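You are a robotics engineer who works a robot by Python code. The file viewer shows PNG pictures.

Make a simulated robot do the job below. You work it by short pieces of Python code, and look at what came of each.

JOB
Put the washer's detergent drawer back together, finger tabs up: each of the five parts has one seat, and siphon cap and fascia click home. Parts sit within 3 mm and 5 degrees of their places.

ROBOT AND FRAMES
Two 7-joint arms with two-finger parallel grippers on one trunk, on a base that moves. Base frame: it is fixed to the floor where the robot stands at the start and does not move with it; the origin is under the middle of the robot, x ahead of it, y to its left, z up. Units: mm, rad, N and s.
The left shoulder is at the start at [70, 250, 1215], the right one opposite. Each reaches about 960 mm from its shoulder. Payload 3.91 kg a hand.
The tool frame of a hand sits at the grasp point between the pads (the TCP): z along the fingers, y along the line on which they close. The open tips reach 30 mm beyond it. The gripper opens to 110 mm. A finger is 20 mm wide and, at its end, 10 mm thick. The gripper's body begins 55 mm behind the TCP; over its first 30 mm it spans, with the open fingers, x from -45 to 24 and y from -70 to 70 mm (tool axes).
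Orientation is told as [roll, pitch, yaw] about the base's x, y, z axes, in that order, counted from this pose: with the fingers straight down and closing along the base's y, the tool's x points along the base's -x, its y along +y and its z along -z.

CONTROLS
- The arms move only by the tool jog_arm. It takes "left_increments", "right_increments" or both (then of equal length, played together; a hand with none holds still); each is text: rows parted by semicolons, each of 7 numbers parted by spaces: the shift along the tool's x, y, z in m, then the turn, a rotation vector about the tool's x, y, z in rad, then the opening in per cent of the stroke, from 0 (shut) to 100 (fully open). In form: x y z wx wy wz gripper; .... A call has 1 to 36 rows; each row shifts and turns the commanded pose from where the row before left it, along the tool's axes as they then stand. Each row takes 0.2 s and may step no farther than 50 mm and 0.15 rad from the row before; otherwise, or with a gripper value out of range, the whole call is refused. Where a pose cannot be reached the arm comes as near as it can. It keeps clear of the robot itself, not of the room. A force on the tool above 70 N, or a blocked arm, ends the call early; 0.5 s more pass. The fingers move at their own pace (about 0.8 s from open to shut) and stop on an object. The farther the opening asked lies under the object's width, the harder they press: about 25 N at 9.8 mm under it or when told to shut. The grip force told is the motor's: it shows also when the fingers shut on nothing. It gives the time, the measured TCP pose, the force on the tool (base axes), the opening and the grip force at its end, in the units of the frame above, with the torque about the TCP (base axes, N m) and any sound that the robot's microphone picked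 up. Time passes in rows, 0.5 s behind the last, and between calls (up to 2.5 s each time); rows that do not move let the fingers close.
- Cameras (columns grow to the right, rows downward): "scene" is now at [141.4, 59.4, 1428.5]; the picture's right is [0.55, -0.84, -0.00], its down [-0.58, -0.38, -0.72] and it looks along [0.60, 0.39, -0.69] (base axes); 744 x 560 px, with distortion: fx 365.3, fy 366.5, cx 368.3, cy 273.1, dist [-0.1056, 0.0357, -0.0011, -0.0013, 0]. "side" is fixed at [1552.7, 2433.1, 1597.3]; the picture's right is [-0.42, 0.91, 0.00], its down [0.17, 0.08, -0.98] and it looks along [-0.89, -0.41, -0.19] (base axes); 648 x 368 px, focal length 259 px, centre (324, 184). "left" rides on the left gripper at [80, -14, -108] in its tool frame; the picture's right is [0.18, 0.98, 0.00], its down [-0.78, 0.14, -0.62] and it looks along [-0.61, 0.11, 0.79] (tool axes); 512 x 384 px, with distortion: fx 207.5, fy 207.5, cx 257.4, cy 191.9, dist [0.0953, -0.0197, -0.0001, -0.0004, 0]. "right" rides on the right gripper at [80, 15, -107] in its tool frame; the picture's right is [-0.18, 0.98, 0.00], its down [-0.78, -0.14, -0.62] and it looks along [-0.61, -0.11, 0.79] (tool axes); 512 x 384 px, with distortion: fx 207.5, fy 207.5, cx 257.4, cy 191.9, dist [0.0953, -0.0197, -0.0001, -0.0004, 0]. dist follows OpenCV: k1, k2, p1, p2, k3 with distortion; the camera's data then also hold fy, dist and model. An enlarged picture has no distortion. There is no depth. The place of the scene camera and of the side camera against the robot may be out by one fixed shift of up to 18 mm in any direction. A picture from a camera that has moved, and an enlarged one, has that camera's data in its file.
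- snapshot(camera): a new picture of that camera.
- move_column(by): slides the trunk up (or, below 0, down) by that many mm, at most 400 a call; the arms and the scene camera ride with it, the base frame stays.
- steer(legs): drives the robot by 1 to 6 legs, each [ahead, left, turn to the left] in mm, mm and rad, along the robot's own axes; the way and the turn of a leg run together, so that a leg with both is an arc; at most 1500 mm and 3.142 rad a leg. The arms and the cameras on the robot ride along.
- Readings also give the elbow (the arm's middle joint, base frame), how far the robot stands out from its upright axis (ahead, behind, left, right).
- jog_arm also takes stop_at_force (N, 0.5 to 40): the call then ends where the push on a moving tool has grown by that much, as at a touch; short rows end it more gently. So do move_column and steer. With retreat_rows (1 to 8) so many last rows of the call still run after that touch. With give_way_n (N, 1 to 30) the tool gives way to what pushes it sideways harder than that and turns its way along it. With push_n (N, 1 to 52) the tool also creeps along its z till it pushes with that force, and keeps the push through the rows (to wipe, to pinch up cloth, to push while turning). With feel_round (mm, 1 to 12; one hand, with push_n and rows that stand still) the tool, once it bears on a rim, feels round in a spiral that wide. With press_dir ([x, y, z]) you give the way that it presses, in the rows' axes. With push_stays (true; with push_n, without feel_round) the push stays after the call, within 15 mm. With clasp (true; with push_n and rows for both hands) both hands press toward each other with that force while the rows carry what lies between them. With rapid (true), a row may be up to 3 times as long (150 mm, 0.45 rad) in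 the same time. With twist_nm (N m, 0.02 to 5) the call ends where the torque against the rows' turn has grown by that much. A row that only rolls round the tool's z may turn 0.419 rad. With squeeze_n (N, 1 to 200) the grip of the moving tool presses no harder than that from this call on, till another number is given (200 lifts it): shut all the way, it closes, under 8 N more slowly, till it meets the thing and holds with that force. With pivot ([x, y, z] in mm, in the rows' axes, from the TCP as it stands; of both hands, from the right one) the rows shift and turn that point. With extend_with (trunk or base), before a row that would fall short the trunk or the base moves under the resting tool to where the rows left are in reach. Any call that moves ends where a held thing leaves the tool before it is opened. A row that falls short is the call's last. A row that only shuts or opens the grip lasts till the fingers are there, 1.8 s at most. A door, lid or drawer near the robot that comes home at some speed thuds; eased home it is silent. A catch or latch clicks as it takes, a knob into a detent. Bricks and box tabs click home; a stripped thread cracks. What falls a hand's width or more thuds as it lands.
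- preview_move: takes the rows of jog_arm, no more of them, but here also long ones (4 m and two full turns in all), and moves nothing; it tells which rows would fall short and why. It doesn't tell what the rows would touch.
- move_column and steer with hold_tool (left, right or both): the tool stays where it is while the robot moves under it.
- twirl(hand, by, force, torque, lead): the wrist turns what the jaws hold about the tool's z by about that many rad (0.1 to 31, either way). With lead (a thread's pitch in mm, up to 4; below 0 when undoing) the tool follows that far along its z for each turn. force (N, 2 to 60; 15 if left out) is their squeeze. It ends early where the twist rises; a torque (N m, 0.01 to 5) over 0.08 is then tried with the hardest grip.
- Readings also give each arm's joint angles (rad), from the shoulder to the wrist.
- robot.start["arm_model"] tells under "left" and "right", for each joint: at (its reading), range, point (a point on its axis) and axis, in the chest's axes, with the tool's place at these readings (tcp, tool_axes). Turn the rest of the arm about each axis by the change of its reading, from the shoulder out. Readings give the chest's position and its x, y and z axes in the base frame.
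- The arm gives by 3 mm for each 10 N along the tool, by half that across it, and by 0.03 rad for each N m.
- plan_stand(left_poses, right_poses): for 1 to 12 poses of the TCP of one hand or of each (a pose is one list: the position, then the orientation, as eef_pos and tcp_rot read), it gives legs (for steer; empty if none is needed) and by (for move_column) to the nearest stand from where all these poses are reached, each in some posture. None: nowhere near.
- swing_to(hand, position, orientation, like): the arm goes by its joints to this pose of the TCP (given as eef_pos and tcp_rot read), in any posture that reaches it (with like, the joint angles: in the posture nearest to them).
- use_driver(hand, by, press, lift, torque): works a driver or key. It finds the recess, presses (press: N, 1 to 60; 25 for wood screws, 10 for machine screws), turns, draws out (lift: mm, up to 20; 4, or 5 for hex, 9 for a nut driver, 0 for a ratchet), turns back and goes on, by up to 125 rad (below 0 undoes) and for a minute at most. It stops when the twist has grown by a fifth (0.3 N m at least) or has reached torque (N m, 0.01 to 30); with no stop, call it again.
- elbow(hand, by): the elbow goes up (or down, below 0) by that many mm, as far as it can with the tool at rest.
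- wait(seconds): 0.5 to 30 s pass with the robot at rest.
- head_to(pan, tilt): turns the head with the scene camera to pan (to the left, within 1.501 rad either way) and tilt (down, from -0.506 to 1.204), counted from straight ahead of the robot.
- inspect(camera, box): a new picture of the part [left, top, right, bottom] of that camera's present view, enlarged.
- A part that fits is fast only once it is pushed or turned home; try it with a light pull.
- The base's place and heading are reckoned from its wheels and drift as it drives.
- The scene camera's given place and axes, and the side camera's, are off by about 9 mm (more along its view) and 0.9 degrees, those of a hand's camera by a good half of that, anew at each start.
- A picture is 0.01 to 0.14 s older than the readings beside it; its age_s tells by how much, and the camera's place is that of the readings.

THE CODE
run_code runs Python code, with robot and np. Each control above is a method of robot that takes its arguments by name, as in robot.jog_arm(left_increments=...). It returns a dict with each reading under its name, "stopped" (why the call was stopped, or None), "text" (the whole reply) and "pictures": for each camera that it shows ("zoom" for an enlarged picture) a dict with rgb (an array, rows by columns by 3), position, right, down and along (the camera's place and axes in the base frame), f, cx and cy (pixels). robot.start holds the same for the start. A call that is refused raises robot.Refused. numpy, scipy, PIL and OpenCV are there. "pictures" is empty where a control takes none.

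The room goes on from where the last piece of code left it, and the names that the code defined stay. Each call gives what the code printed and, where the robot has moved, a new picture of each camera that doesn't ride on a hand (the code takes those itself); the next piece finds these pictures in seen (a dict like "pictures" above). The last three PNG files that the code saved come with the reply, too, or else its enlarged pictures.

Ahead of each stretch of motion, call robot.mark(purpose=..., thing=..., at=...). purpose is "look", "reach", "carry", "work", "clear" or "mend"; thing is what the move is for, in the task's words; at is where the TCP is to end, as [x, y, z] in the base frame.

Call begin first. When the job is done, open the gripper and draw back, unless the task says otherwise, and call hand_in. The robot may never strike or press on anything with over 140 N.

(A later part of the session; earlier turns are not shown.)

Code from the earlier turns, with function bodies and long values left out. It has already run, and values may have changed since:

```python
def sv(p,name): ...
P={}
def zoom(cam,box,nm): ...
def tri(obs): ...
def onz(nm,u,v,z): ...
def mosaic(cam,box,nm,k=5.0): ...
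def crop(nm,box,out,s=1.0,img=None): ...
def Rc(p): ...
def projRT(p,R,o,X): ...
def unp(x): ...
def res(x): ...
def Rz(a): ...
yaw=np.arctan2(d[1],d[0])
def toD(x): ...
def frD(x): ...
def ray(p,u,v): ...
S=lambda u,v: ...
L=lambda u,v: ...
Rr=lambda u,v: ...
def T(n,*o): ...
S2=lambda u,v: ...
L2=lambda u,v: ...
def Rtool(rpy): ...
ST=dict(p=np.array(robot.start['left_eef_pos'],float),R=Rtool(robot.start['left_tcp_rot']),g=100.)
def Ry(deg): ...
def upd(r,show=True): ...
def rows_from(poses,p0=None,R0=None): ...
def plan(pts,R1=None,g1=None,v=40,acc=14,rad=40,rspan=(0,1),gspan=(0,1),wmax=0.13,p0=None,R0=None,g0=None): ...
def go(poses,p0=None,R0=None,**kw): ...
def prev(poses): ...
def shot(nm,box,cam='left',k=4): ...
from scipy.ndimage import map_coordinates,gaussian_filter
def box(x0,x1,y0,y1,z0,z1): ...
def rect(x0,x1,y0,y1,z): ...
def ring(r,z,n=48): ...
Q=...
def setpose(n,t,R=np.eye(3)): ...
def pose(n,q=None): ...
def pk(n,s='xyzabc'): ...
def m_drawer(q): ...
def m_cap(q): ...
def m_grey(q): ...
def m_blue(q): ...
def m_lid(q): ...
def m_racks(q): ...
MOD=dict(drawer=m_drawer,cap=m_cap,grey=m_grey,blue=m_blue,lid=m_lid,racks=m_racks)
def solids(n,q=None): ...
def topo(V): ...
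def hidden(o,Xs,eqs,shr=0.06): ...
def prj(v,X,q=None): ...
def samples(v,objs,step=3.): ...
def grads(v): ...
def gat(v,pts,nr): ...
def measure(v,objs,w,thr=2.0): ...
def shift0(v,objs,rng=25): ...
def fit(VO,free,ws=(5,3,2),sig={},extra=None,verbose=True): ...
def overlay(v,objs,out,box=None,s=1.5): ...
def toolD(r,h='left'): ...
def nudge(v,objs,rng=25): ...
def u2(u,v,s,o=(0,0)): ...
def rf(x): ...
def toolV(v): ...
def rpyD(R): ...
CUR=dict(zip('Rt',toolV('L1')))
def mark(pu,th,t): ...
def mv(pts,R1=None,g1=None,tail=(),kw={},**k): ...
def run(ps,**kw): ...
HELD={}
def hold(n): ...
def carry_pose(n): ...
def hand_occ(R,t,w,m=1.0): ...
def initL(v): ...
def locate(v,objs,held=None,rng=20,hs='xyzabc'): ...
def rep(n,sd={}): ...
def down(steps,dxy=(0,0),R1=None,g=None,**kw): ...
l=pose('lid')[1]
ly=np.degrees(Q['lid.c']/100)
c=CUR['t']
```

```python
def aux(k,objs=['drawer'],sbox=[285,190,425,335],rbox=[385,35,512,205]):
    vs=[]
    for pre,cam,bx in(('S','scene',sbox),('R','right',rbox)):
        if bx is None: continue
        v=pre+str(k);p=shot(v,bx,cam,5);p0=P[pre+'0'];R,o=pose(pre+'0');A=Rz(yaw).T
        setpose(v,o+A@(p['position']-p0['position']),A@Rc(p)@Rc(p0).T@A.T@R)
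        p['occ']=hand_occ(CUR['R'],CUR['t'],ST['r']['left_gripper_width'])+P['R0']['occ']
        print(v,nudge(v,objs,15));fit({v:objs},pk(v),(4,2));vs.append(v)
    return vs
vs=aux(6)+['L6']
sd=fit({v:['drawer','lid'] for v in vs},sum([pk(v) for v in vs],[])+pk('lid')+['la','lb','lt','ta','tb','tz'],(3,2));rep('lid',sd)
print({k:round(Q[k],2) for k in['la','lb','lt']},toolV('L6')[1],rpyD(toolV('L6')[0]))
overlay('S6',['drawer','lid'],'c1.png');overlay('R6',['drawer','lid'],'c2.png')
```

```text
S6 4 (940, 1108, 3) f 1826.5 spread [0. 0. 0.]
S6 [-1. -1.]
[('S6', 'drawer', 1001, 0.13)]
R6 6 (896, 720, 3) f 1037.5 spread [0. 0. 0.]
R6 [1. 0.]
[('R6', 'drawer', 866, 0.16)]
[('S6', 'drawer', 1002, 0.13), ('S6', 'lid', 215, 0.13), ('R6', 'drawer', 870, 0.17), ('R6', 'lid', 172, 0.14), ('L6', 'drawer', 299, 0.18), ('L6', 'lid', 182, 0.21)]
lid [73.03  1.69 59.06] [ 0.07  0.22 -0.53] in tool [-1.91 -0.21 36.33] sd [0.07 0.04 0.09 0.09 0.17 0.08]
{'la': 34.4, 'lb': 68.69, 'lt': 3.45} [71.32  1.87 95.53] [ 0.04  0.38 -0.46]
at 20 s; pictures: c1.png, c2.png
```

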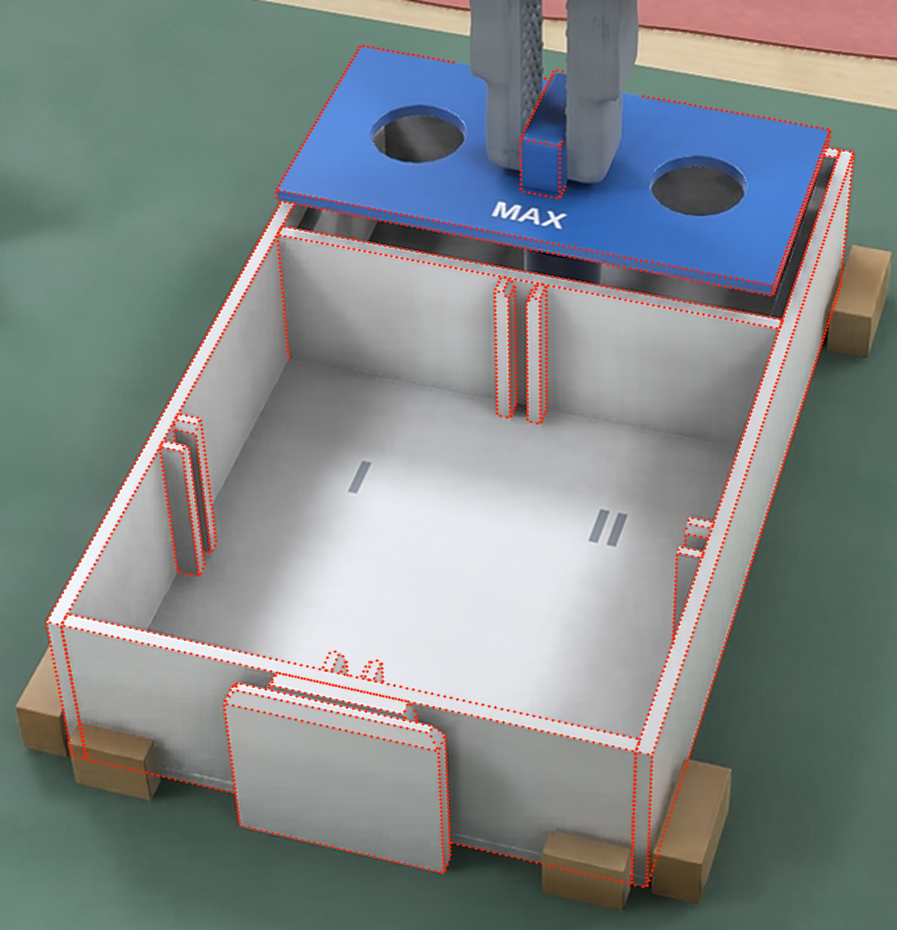

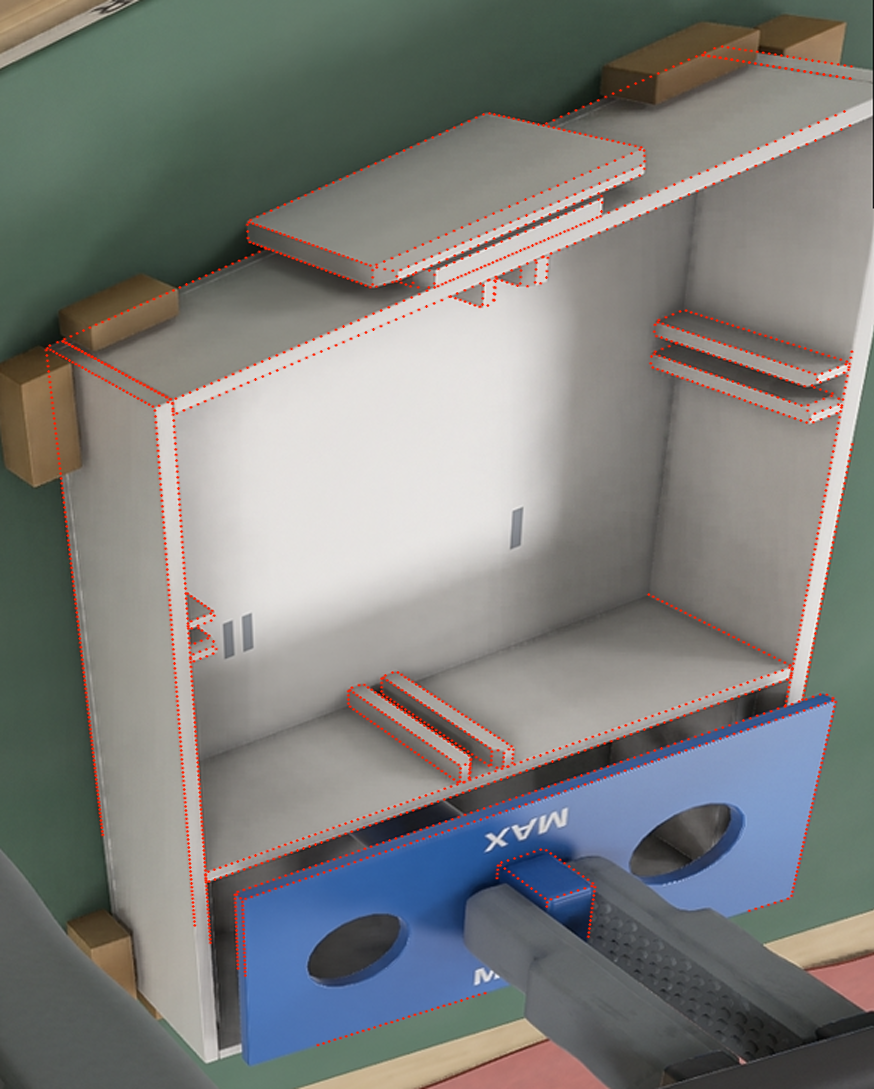

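```python
CUR['R'],CUR['t']=toolV('L6');hold('lid')
def toolfor(n,t,R=np.eye(3)):
    Rr_,tr=HELD[n];Rt_=R@Rr_.T;return Rt_,np.array(t,float)-Rt_@tr
R1,t1=toolfor('lid',[74.05,0,59]);print(t1,rpyD(R1))
mark('carry','MAX lid',t1-[0,0,19])
r=down([2,3,3,4,4,3,2,2,2],(t1-CUR['t'])[:2],R1,stop_at_force=5)
p=shot('L7',[40,30,470,235],k=3)
locate('L7',['drawer'],'lid');overlay('L7',['drawer','lid'],'c1.png')
```

```text
[72.21  0.2  95.47] [-0.03  0.16  0.07]
9 rows t 22.4 stop stopped in row 7 (left hand): the force on the tool changed by as much as was asked; the commanded pose now lies on the row's line, as far along as the tool got | cmd [72.21  0.2  70.53] [-0.03  0.16  0.07] read [72.56 -0.21 80.02] [-0.34 -0.06  0.  ] | F [-1.52  1.2   1.1 ] M [ 0.03  0.1  -0.03] w 10.9 25.3
    ["left joints allow a turn about the tool's z of: [3.665, -2.269]", "stopped in row 7 (left hand): the force on the tool changed by as much as was asked; the commanded pose now lies on the row's line, as far along as the tool got"] [-1.07, 2.445, 0.578, 1.471, 2.091, -1.009, 0.728]
L7 6 (672, 1312, 3) f 622.5 spread [0. 0. 0.]
shift [4. 2.]
[('L7', 'drawer', 438, 0.13)]
L7 tool [71.85 -0.49 79.99] [-0.24 -0.09  0.01] cmd [72.21  0.2  80.02] [-0.03  0.16  0.07] vis-read [-2.61  2.02  1.68]
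[('L7', 'lid', 94, 0.06)]
lid [73.81 -0.76 43.45] [-0.11 -0.19 -0.01] in tool [-1.9  -0.12 36.54] sd [0.09 0.03 0.06 0.11 0.25 0.11]
at 22 s; pictures: scene, side, c1.png
```

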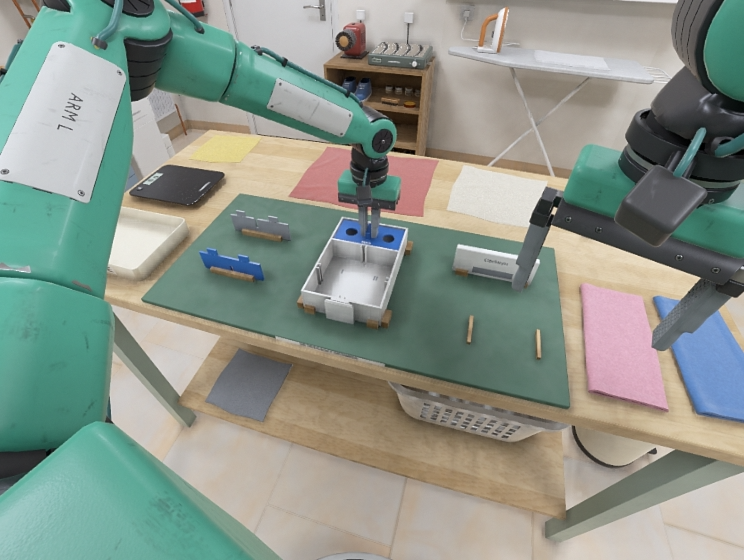

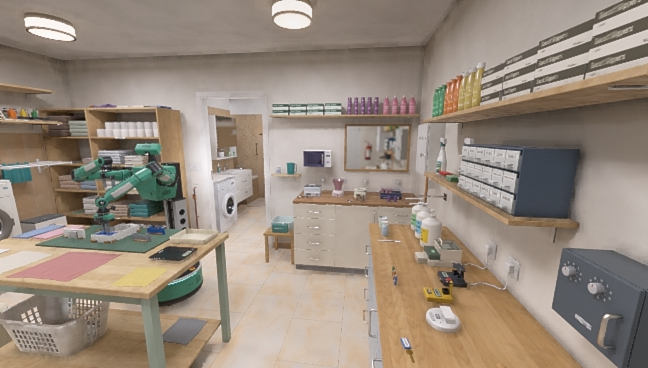

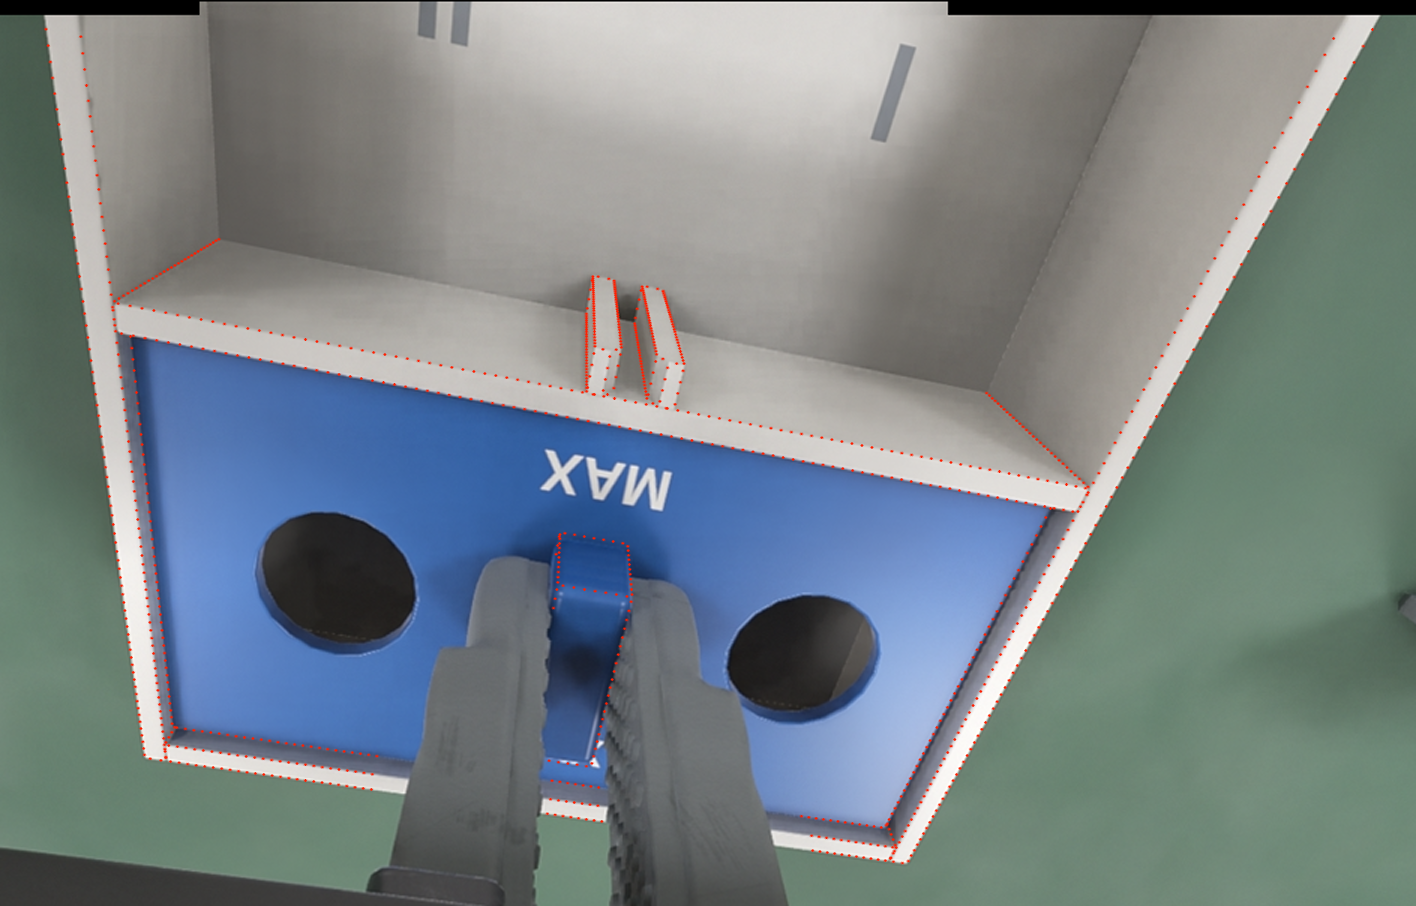

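```python
def onpl(v,u,w,ax,val):
    R,o=pose(v);p=P[v];d=R@np.array([(u-p['cx'])/p['f'],(w-p['cy'])/p['f'],1]);return o+d*(val-o[ax])/d[ax]
led=onpl(*Rr(815,980),1,69.7);print('ledge',led)
assert abs(led[2]-43.45)<1.5
OFF=np.array([-2.3,2.2,1.7])
mark('clear','MAX lid',CUR['t'])
r=run([(CUR['t'],CUR['R'],26)])
g=pose('grey')[1];c=CUR['t']
mark('reach','grey divider',[g[0],g[1]-15,59])
r=mv([[c[0],c[1],140],[g[0],g[1]-15,140],[g[0],g[1]-15,103]],Ry(-90),v=36,acc=11,rad=[30,35],rspan=(.1,.95),wmax=.145)
p=shot('L8',[40,10,470,235],k=3)
initL('L8');print(nudge('L8',['grey','blue']));overlay('L8',['grey','blue','drawer'],'c1.png',box=[0,0,1400,800],s=1.2)
```

```text
ledge [77.65 69.7  42.88]
1 rows t 22.9 stop None | cmd [71.85 -0.49 79.99] [-0.24 -0.09  0.01] read [74.78 -1.32 78.92] [-0.34  0.06  0.  ] | F [-0.25 -0.13  1.4 ] M [-0.01 -0.03 -0.04] w 29.0 0.0
    ['left_mean force: [-0.77, 0.42, 0.29]', 'right_mean force: [0.4, -0.17, -0.26]', "left joints allow a turn about the tool's z of: [3.665, -2.269]"] [-1.073, 2.447, 0.579, 1.468, 2.094, -1.011, 0.726]
15 rows t 26.4 stop None | cmd [ 60.22 243.45 103.  ] [  0.   0. -90.] read [ 59.15 243.57 100.62] [  0.29  -0.11 -89.55] | F [ 0.38 -0.12 -0.1 ] M [-0.03 -0.    0.  ] w 29.0 0.0
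    ["left joints allow a turn about the tool's z of: [1.745, -4.712]"] [-0.918, 1.991, 0.55, 1.398, 1.908, -1.216, -1.208]
L8 9 (757, 1312, 3) f 622.5 spread [0. 0. 0.]
[-4. -9.]
at 26 s; pictures: scene, side, c1.png
```

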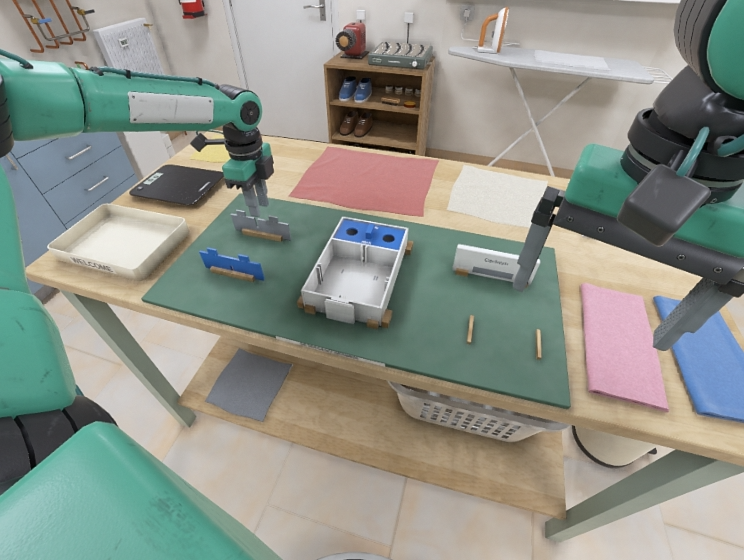

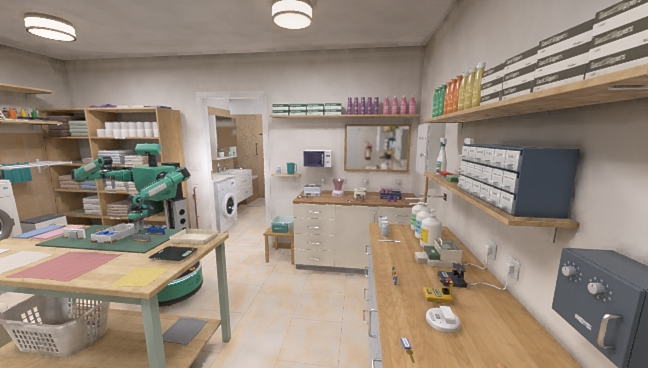

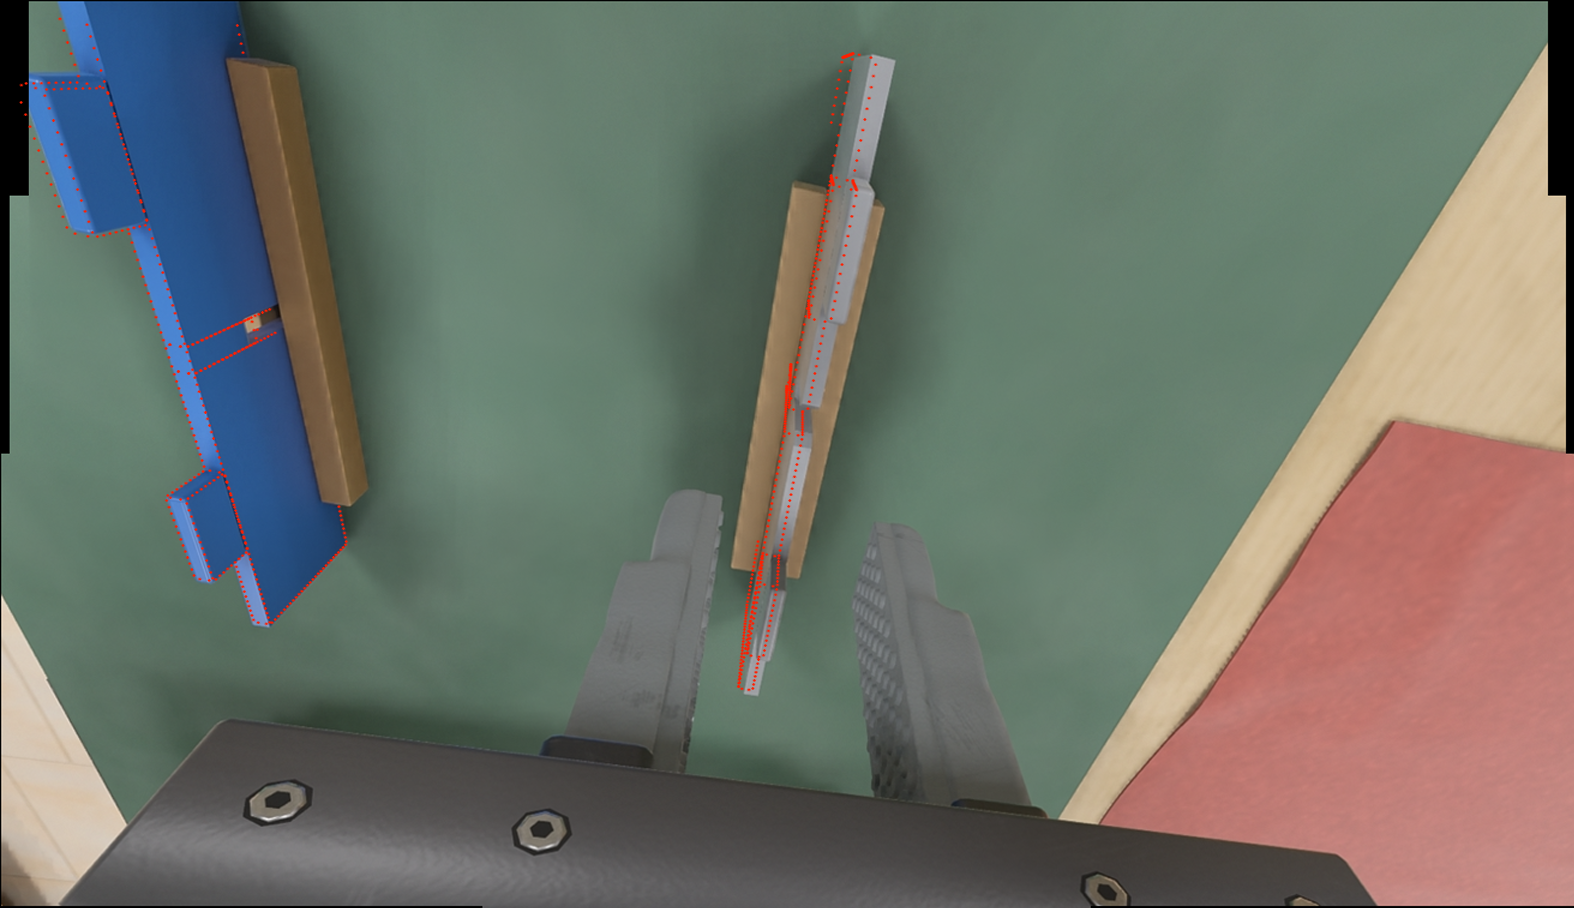

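```python
def search3(v,objs,rng=4.4,st=0.4):
    Sm,uv,tg=samples(v,objs,4.);nr=np.c_[-tg[:,1],tg[:,0]]/(np.linalg.norm(tg,axis=1)[:,None]+1e-9)
    a=np.arange(-rng,rng+.01,st);D=np.stack(np.meshgrid(a,a,a,indexing='ij'),-1).reshape(-1,3)
    R,o=pose(v);p=P[v];c=((np.array([s[5] for s in Sm])-o)@R)[:,None]-(D@R)[None]
    pts=c[...,:2]/c[...,2:]*p['f']+[p['cx'],p['cy']]
    G=np.minimum(np.linalg.norm(gat(v,pts,nr),axis=2),25).mean(0).reshape([len(a)]*3)
    return D[gaussian_filter(G,.7).argmax()]
def locate(v,objs,held=None,hs='xyzabc'):
    P[v]['cmd']=dict(CUR);R,t=toolD(P[v]['read']);CUR['R'],CUR['t']=R,(t+OFF+CUR['t'])/2
    initL(v)
    if held: carry_pose(held)
    d=search3(v,objs);CUR['t']=CUR['t']+d;initL(v)
    if held: carry_pose(held)
    fit({v:objs},pk(v),(5,3,2),sig={k:.3 for k in pk(v,'abc')})
    R,t=toolV(v);print(v,'tool',t,rpyD(R),'cmd',P[v]['cmd']['t'],rpyD(P[v]['cmd']['R']),'vis-read',t-toolD(P[v]['read'])[1])
    P[v]['occ']=hand_occ(R,t,P[v]['read']['left_gripper_width']);CUR['R'],CUR['t']=R,t
    if held:
        carry_pose(held);d=search3(v,[held],2.4,.3);R,t=pose(held);setpose(held,t-d,R)
        sd=fit({v:[held]},pk(held,hs),(6,4,2),sig={k:1.5 for k in pk(held)});rep(held,sd)
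locate('L8',['grey','blue'])
# joint refinement with the start pictures (lid and cap were elsewhere then)
for v in('S0','L0','R0','L1'):P[v]['scene']=['drawer','grey','blue','racks']
dsh=['dh','dt','gL','gR','bL','th','gt0','gt1','gt2','gt3','bt0','bt1','sl','gsz','bsz']
sd=fit({**{v:['drawer','grey','blue'] for v in('S0','L0','L1')},'L8':['grey','blue']},sum([pk(v) for v in('S0','L0','L1','L8')],[])+dsh+pk('grey','xybc')+pk('blue','xybc'),(3,2))
CUR['R'],CUR['t']=toolV('L8');print(CUR['t'],rpyD(CUR['R']));rep('grey',sd);rep('blue',sd);print({k:round(Q[k],2) for k in dsh})
overlay('L8',['grey','blue'],'c1.png',s=1.5)
```

```text
[('L8', 'grey', 172, 0.24), ('L8', 'blue', 154, 0.18)]
L8 tool [ 58.8  241.42 102.9 ] [  0.6   -0.05 -89.5 ] cmd [ 60.22 243.45 103.  ] [  0.   0. -90.] vis-read [-2.65  0.05  3.98]
[('S0', 'drawer', 1247, 0.11), ('S0', 'grey', 214, 0.15), ('S0', 'blue', 191, 0.21), ('L0', 'drawer', 850, 0.1), ('L0', 'grey', 214, 0.21), ('L0', 'blue', 188, 0.19), ('L1', 'drawer', 339, 0.17), ('L1', 'blue', 67, 0.15), ('L8', 'grey', 176, 0.19), ('L8', 'blue', 153, 0.17)]
[ 59.11 241.48 102.44] [  0.42  -0.05 -89.51]
grey [ 60.09 258.45   2.  ] [ 0.   -0.36 -0.01] in tool [ 17.05   0.38 100.43] sd [0.14 0.1  0.   0.   0.29 0.06]
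blue [-69.42 248.48   2.  ] [ 0.   -0.02 -0.03] in tool [   8.2  -129.2    99.49] sd [0.1  0.08 0.   0.   0.2  0.07]
{'dh': 45.02, 'dt': 2.03, 'gL': 64.04, 'gR': 78.79, 'bL': 68.9, 'th': 58.76, 'gt0': 24.98, 'gt1': 46.34, 'gt2': -34.23, 'gt3': -55.58, 'bt0': 25.34, 'bt1': 46.11, 'sl': 2.77, 'gsz': 19.11, 'bsz': 22.3}
at 26 s; pictures: c1.png
```

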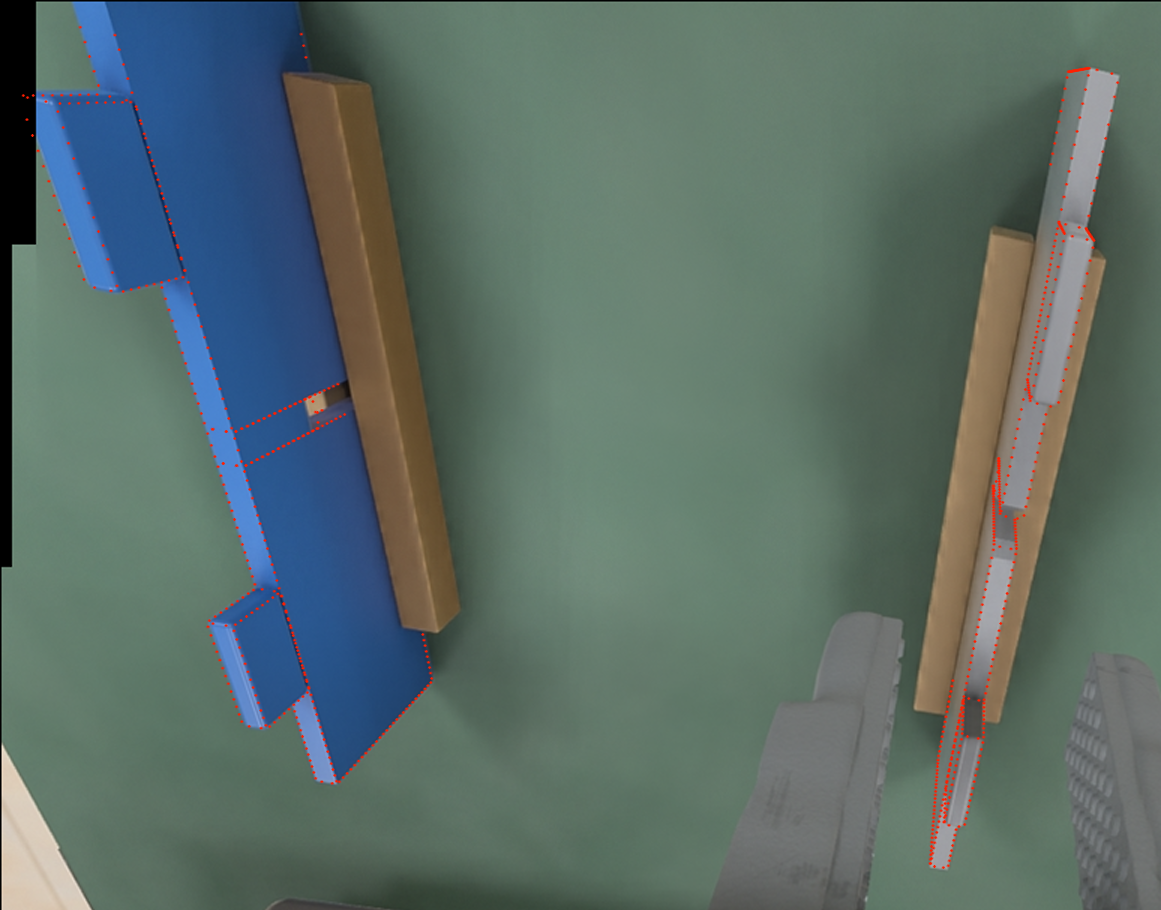

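```python
r=mv([[60.1,243.5,80],[60.1,243.5,59]],Ry(-90),v=20,acc=9,rad=15,rspan=(0,.5),tail=[0])
p=shot('L9',[40,0,470,235],k=3)
locate('L9',['blue'],'grey');overlay('L9',['grey','blue'],'c1.png')
```

```text
6 rows t 28.2 stop None | cmd [ 60.1 243.5  59. ] [  0.   0. -90.] read [ 62.5  245.27  59.32] [ -0.57   0.   -90.24] | F [-0.43 -0.39 -0.4 ] M [0.01 0.02 0.02] w 2.9 24.9
    ["left joints allow a turn about the tool's z of: [1.745, -4.712]"] [-0.993, 2.039, 0.487, 1.363, 1.972, -1.11, -1.255]
L9 9 (751, 1312, 3) f 622.5 spread [0. 0. 0.]
Traceback (most recent call last):
  File "code29", line 4, in <module>
    locate('L9',['blue'],'grey');overlay('L9',['grey','blue'],'c1.png')
    ~~~~~~^^^^^^^^^^^^^^^^^^^^^^
  File "code28", line 12, in locate
    if held: carry_pose(held)
             ~~~~~~~~~~^^^^^^
  File "code20", line 6, in carry_pose
    Rr_,tr=HELD[n];setpose(n,CUR['t']+CUR['R']@tr,CUR['R']@Rr_)
           ~~~~^^^
KeyError: 'grey'
at 28 s; pictures: scene, side, 173_zoom.png, 174_zoom.png, 175_zoom.png
```

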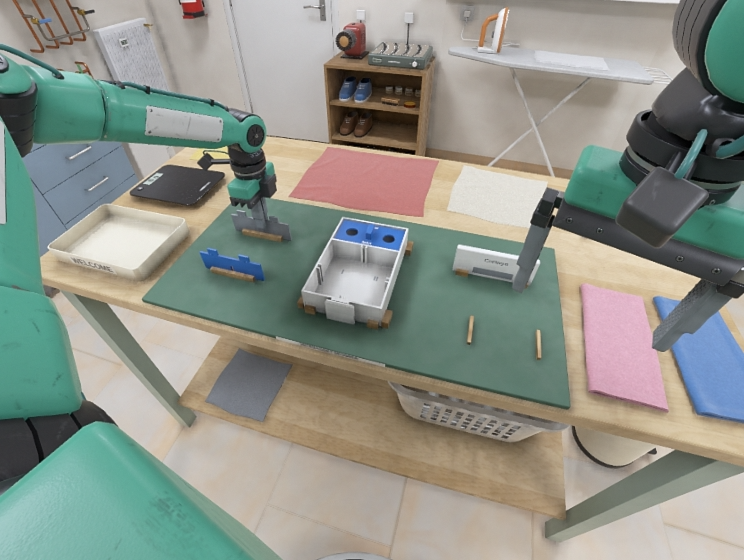

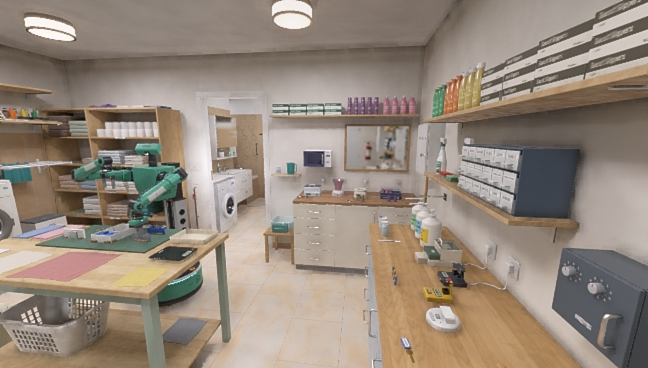

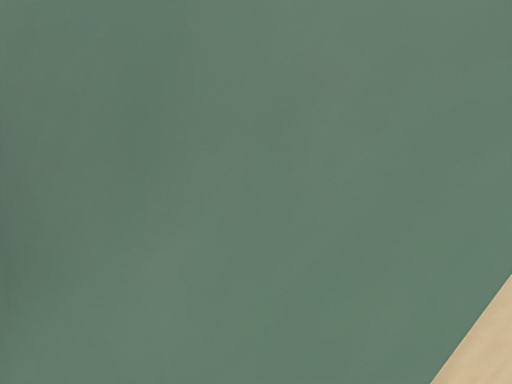

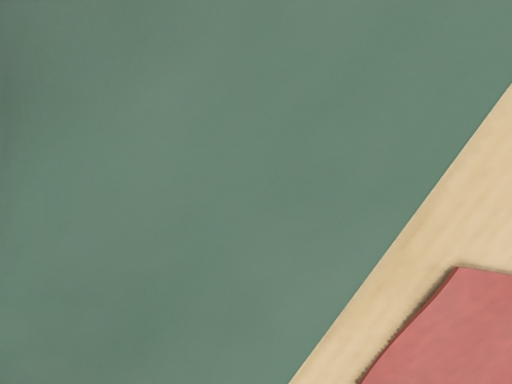

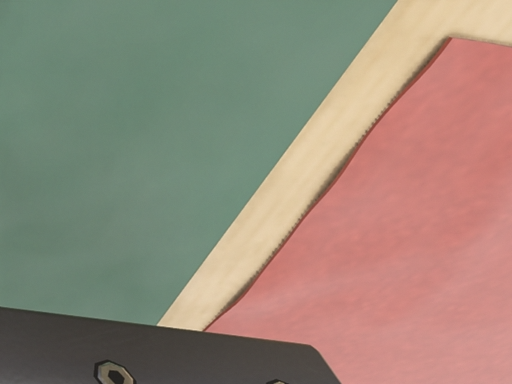

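```python
CUR.update(P['L9']['cmd']);hold('grey')
locate('L9',['blue'],'grey');hold('grey')
Rg=Rz(np.pi/2)
R1,t1=toolfor('grey',[-44.63,0,58],Rg);print(t1,rpyD(R1))
assert abs(rpyD(R1)).max()<2 and np.linalg.norm(t1-[-30,0,115])<4
c=CUR['t'];mark('carry','grey divider',t1-[0,0,52.5])
r=mv([[c[0],c[1],150],[t1[0],t1[1],150],t1],Ry(0.5),v=34,acc=10,rad=[35,28],rspan=(.17,.9),wmax=.14)
p=shot('L10',[40,0,470,235],k=3)
locate('L10',['drawer'],'grey');overlay('L10',['grey','drawer'],'c1.png')
vs=aux(10)+['L10']
sd=fit({v:['drawer','grey'] for v in vs},sum([pk(v) for v in vs],[])+pk('grey'),(4,3,2));CUR['R'],CUR['t']=toolV('L10');rep('grey',sd)
overlay('S10',['drawer','grey'],'c2.png');overlay('R10',['drawer','grey'],'c3.png')
```

```text
[('L9', 'blue', 65, 0.09)]
L9 tool [ 60.87 244.59  59.66] [ -0.44  -0.09 -90.29] cmd [ 60.1 243.5  59. ] [  0.   0. -90.] vis-read [-3.92  1.52  2.04]
[('L9', 'grey', 111, 0.22)]
grey [ 60.34 258.33   0.76] [-0.09  0.31 -0.24] in tool [13.83 -0.15 58.88] sd [0.08 0.08 0.65 0.23 0.18 0.14]
[-30.8    0.28 116.88] [-0.13  0.   -0.04]
18 rows t 32.2 stop None | cmd [-30.8    0.28 116.88] [0.  0.  0.5] read [-31.13   1.18 115.62] [0.   0.   0.57] | F [ 0.07 -0.12 -0.5 ] M [-0.01 -0.01  0.01] w 3.0 25.2
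    ["left joints allow a turn about the tool's z of: [4.014, -2.094]"] [-0.803, 2.382, 0.429, 1.857, 2.016, -0.951, 0.944]
L10 9 (751, 1312, 3) f 622.5 spread [0. 0. 0.]
[('L10', 'drawer', 646, 0.13)]
L10 tool [-30.49   1.76 115.88] [0.07 0.2  0.43] cmd [-30.8    0.28 116.88] [0.  0.  0.5] vis-read [-1.67  2.78  1.96]
[('L10', 'grey', 145, 0.34)]
grey [-44.47   1.46  58.75] [-0.07 -0.1  90.44] in tool [13.79 -0.27 57.18] sd [0.08 0.05 0.4  0.21 0.23 0.11]
S10 4 (940, 1108, 3) f 1826.5 spread [0. 0. 0.]
S10 [-1. -1.]
[('S10', 'drawer', 1015, 0.11)]
R10 6 (896, 720, 3) f 1037.5 spread [0. 0. 0.]
R10 [1. 0.]
[('R10', 'drawer', 796, 0.12)]
[('S10', 'drawer', 1015, 0.11), ('S10', 'grey', 145, 0.18), ('R10', 'drawer', 794, 0.12), ('R10', 'grey', 168, 0.19), ('L10', 'drawer', 655, 0.13), ('L10', 'grey', 144, 0.35)]
grey [-44.57   1.56  58.78] [ 0.07 -0.23 90.47] in tool [13.88 -0.18 57.15] sd [0.07 0.04 0.09 0.12 0.13 0.06]
at 32 s; pictures: scene, side, c1.png, c2.png, c3.png
```

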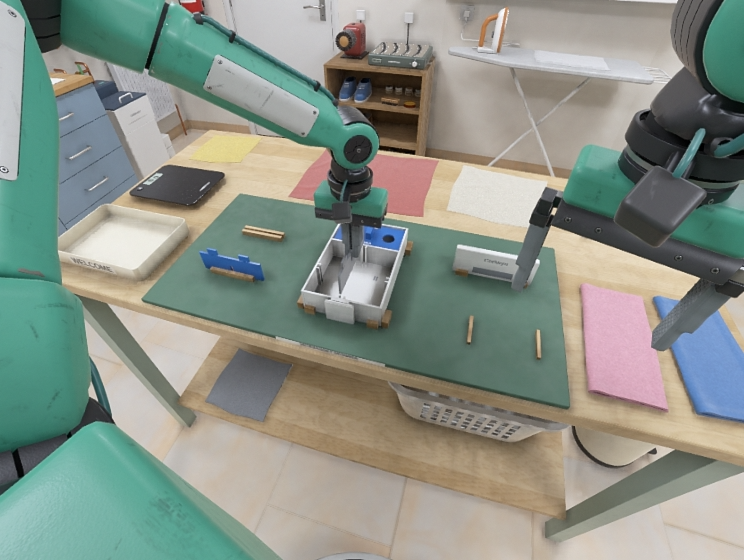

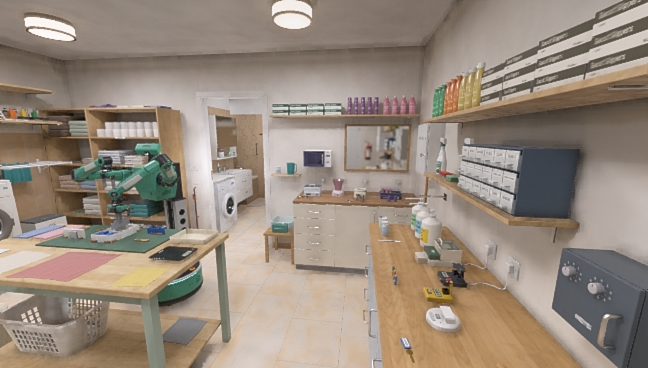

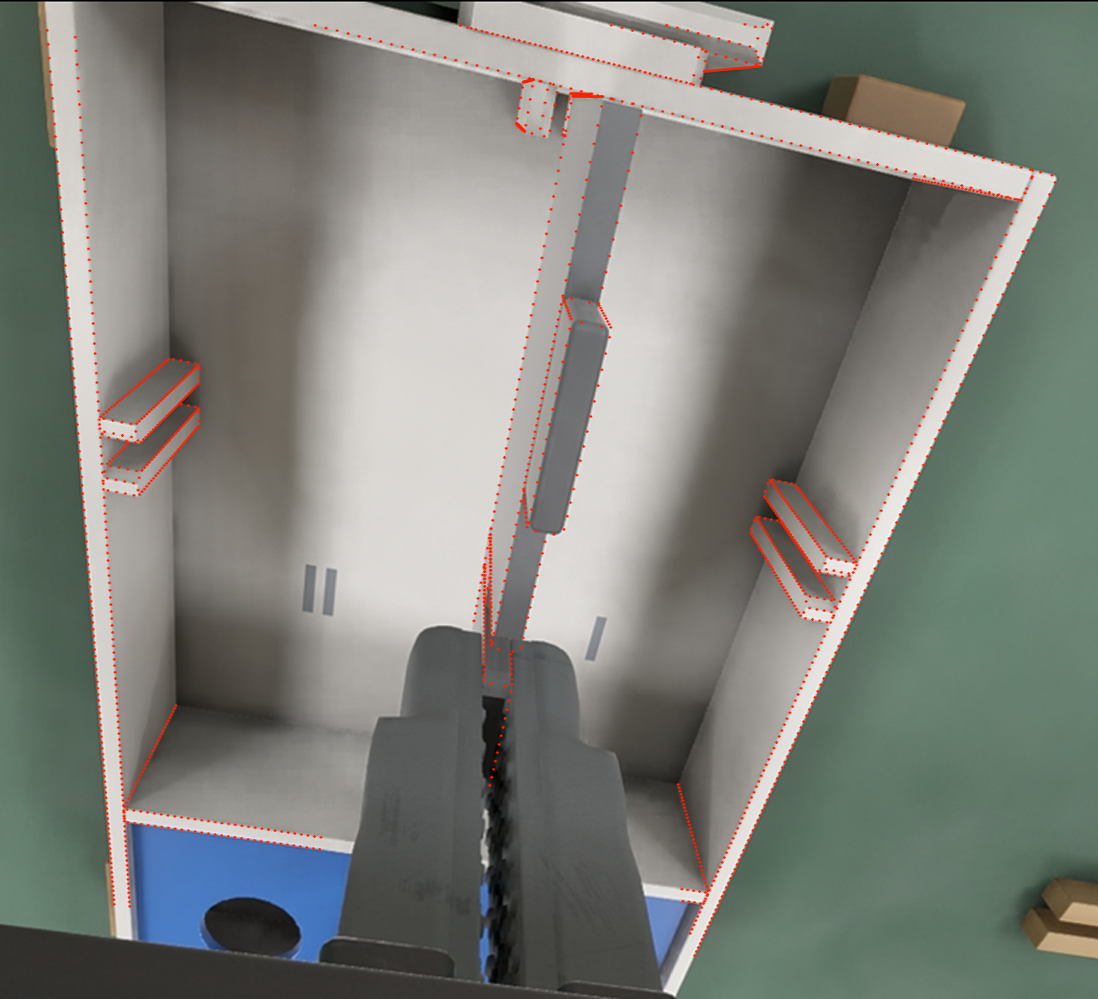

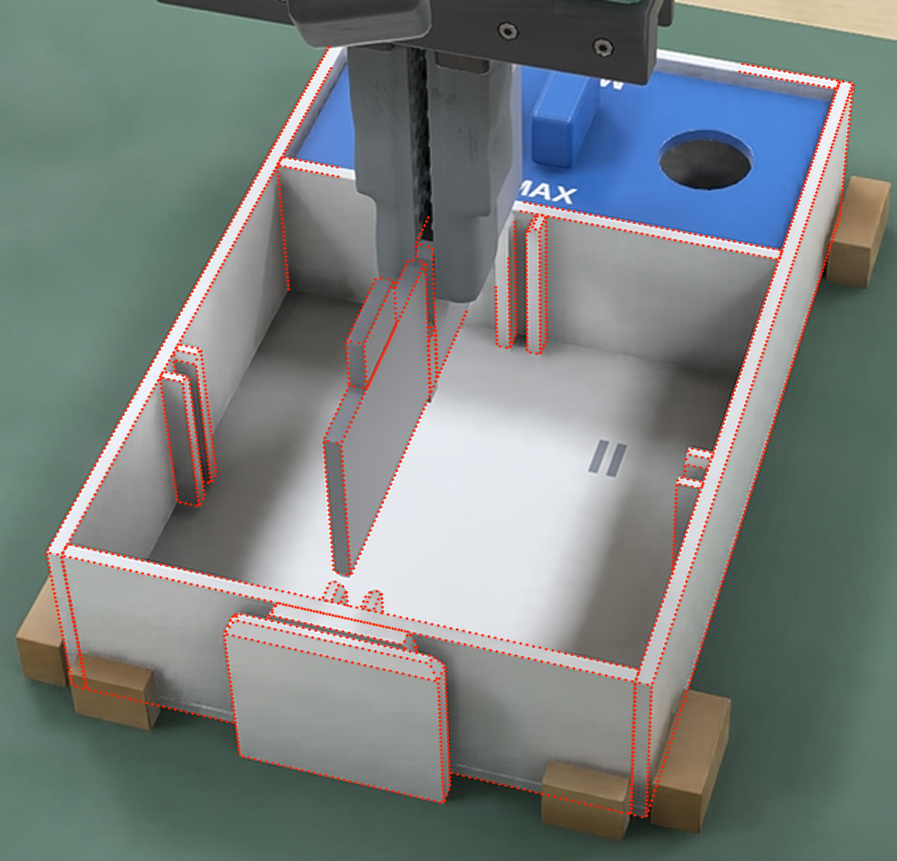

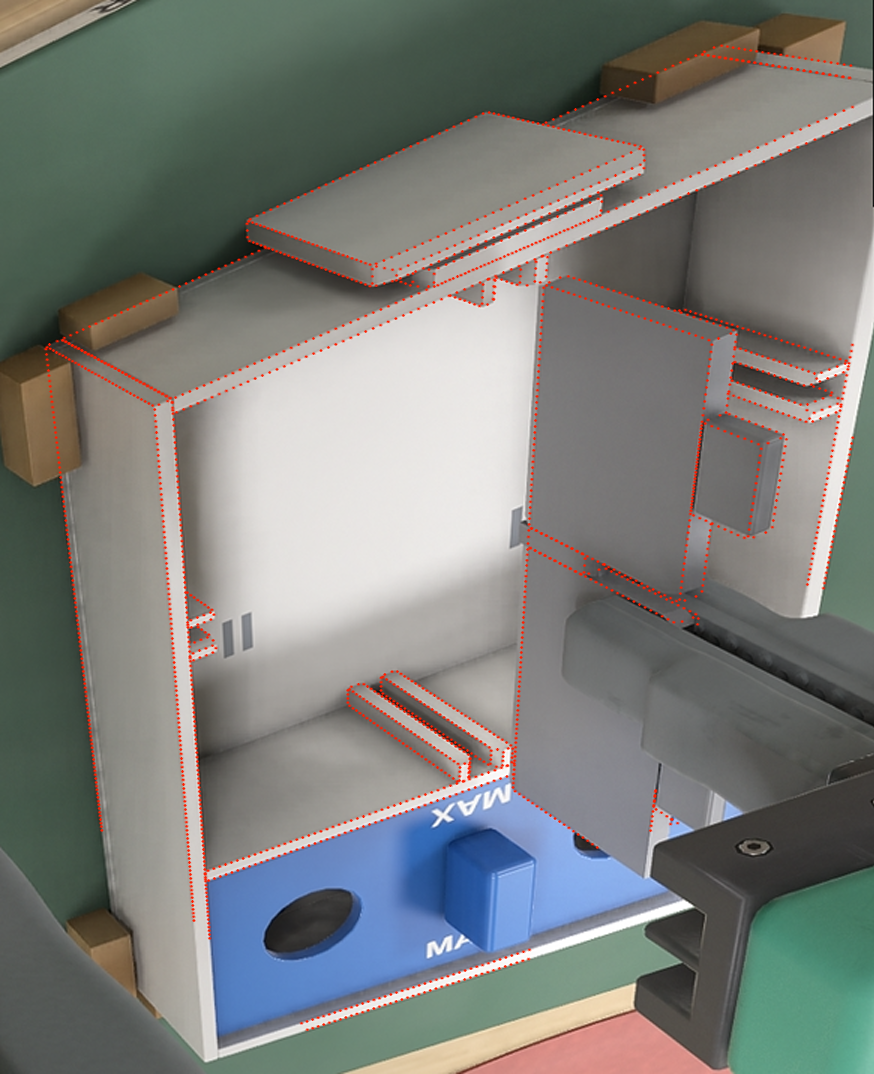

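```python
hold('grey');R1,t1=toolfor('grey',[-44.6,0.25,58.8],Rg);print(t1,rpyD(R1))
r=down([2,3,3,3,4]+[5]*6+[4,3,2,2,2,2],(t1-CUR['t'])[:2],R1,stop_at_force=9)
p=shot('L11',[40,0,470,235],k=3)
locate('L11',['drawer'],'grey');overlay('L11',['grey','drawer'],'c1.png',s=1.1)
```

```text
[-30.61   0.58 115.92] [-0.16  0.12 -0.05]
17 rows t 36.1 stop stopped in row 17 (left hand): the force on the tool changed by as much as was asked; the commanded pose now lies on the row's line, as far along as the tool got | cmd [-30.61   0.58  55.88] [-0.16  0.12 -0.05] read [-28.95   0.1   62.72] [-0.17  0.    0.  ] | F [-1.35 -0.32  1.3 ] M [ 0.01 -0.08  0.02] w 3.0 24.5
    ["left joints allow a turn about the tool's z of: [4.014, -2.094]", "stopped in row 17 (left hand): the force on the tool changed by as much as was asked; the commanded pose now lies on the row's line, as far along as the tool got"] [-0.915, 2.403, 0.419, 1.84, 1.958, -0.852, 0.97]
L11 9 (751, 1312, 3) f 622.5 spread [0. 0. 0.]
[('L11', 'drawer', 520, 0.18)]
L11 tool [-29.98   0.38  63.35] [ 0.02  0.16 -0.13] cmd [-30.61   0.58  62.72] [-0.16  0.12 -0.05] vis-read [-3.33  2.48  2.33]
[('L11', 'grey', 124, 0.29)]
grey [-43.85   0.2    5.71] [ 0.08 -0.05 89.93] in tool [13.71 -0.24 57.68] sd [0.3  0.05 0.5  0.54 0.56 0.11]
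at 36 s; pictures: scene, side, c1.png
```

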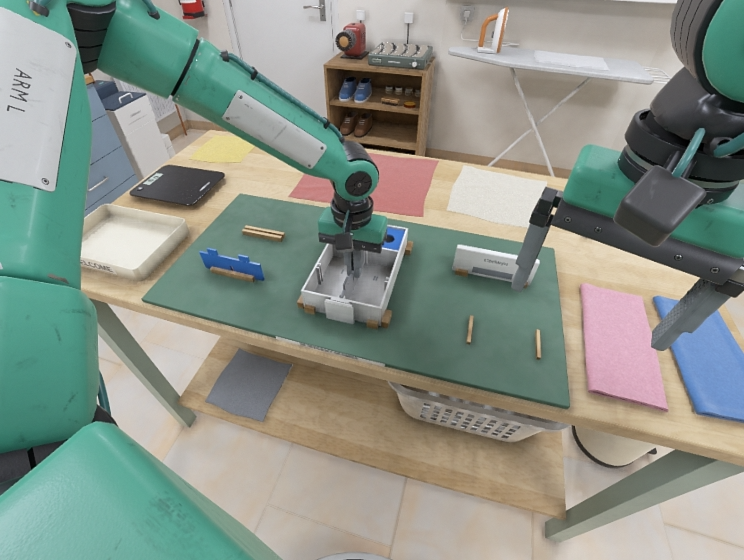

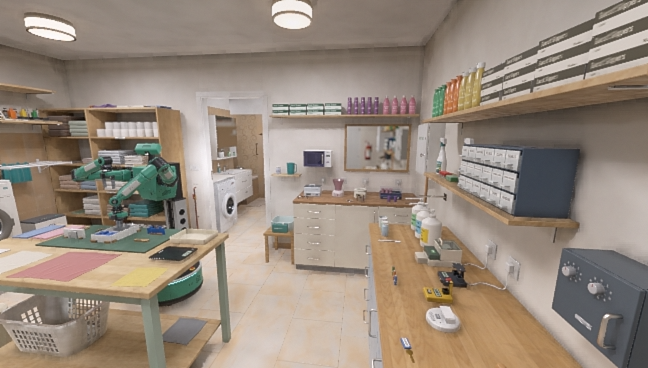

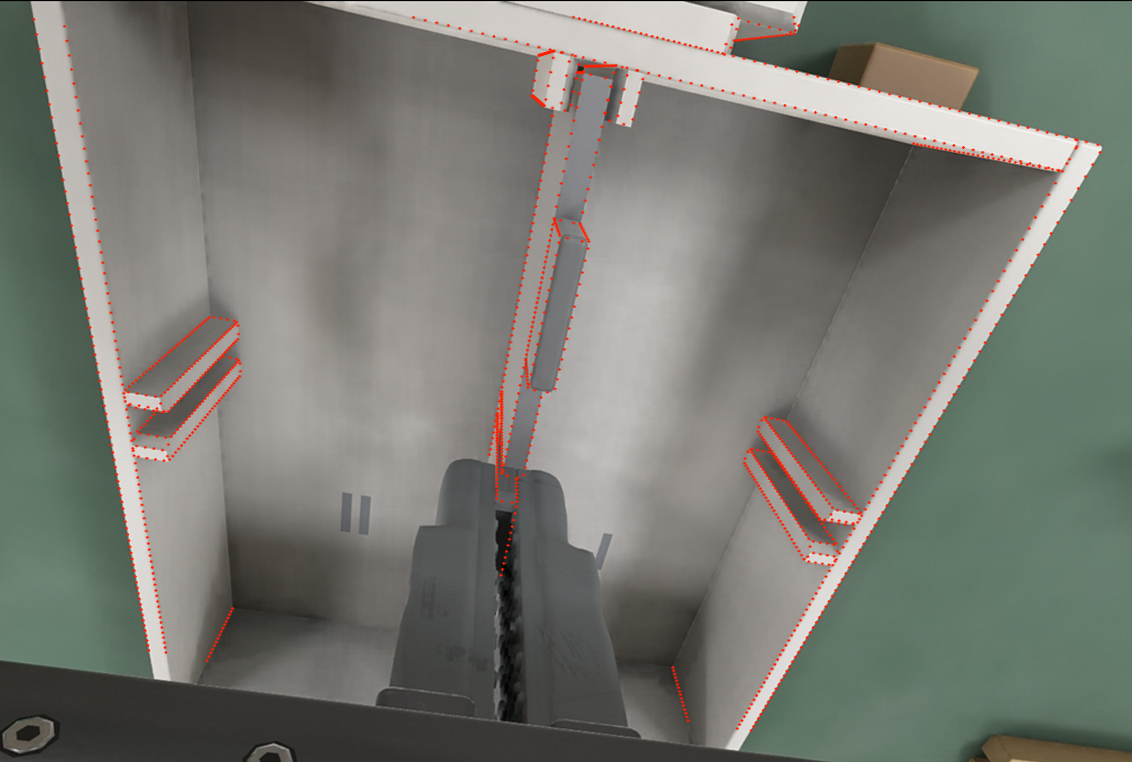

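```python
GREY_SEAT=pose('grey')
mark('clear','grey divider',CUR['t'])
r=run([(CUR['t'],CUR['R'],24)])
b=pose('blue')[1];c=CUR['t']
mark('reach','blue divider',[b[0],b[1]-35.7,63])
r=mv([[c[0],c[1],140],[b[0]+.5,b[1]-35,140],[b[0]+.5,b[1]-35,108]],Ry(-90.2),v=36,acc=11,rad=[38,30],rspan=(.15,.97),wmax=.145)
p=shot('L12',[40,0,470,235],k=3)
Q.update(ru0=-69.5,rv0=248.5,ru1=60.1,rv1=251.,ri=2.6,ro=10.4,rl=49.8,rz=14.)
def m_racks(q): return [box(q['ru%d'%i]+s*q['ri'],q['ru%d'%i]+s*q['ro'],q['rv%d'%i]-q['rl'],q['rv%d'%i]+q['rl'],1.8,q['rz']) for i in(0,1) for s in(1,-1)]
MOD['racks']=m_racks
setpose('grey',[60.09,258.45,2]);Q['rv1']=248.5
rk=['ru0','rv0','ru1','rv1','ri','ro','rl','rz'];fit({v:['racks'] for v in('S0','L0','L8')},rk,(5,3,2));print({k:round(Q[k],2) for k in rk})
setpose('grey',GREY_SEAT[1],GREY_SEAT[0])
locate('L12',['blue','racks']);rep('blue');overlay('L12',['blue','racks'],'c1.png',s=1.2)
```

```text
1 rows t 36.8 stop None | cmd [-29.98   0.38  63.35] [ 0.02  0.16 -0.13] read [-29.46   0.15  62.42] [-0.17  0.    0.  ] | F [-0.01  0.32  0.1 ] M [-0.02  0.01  0.  ] w 25.7 0.1
    ['left_mean force: [-0.64, -0.17, 0.49]', 'right_mean force: [0.21, -0.09, -0.2]', "left joints allow a turn about the tool's z of: [4.014, -2.094]"] [-0.915, 2.403, 0.417, 1.841, 1.957, -0.85, 0.972]
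15 rows t 40.2 stop None | cmd [-68.92 213.48 108.  ] [  0.    0.  -90.2] read [-70.53 211.41 104.52] [  0.06  -0.06 -90.01] | F [-0.99  0.51  0.3 ] M [-0.03 -0.01 -0.02] w 25.7 0.1
    ["left joints allow a turn about the tool's z of: [2.094, -4.538]"] [-0.346, 1.682, 0.194, 1.894, 1.62, -1.388, -0.923]
L12 9 (751, 1312, 3) f 622.5 spread [0. 0. 0.]
[('S0', 'racks', 228, 0.14), ('L0', 'racks', 222, 0.18), ('L8', 'racks', 268, 0.22)]
{'ru0': -69.35, 'rv0': 248.54, 'ru1': 59.95, 'rv1': 248.46, 'ri': 2.57, 'ro': 10.5, 'rl': 49.61, 'rz': 12.81}
[('L12', 'blue', 173, 0.24), ('L12', 'racks', 320, 0.24)]
L12 tool [-70.14 210.37 105.16] [  0.2    0.04 -89.92] cmd [-68.92 213.48 108.  ] [  0.    0.  -90.2] vis-read [-1.9   1.16  2.34]
blue [-69.42 248.48   2.  ] [ 0.   -0.02 -0.03] in tool [ 38.04   0.4  103.18] sd [0 0 0 0 0 0]
at 40 s; pictures: scene, side, c1.png
```

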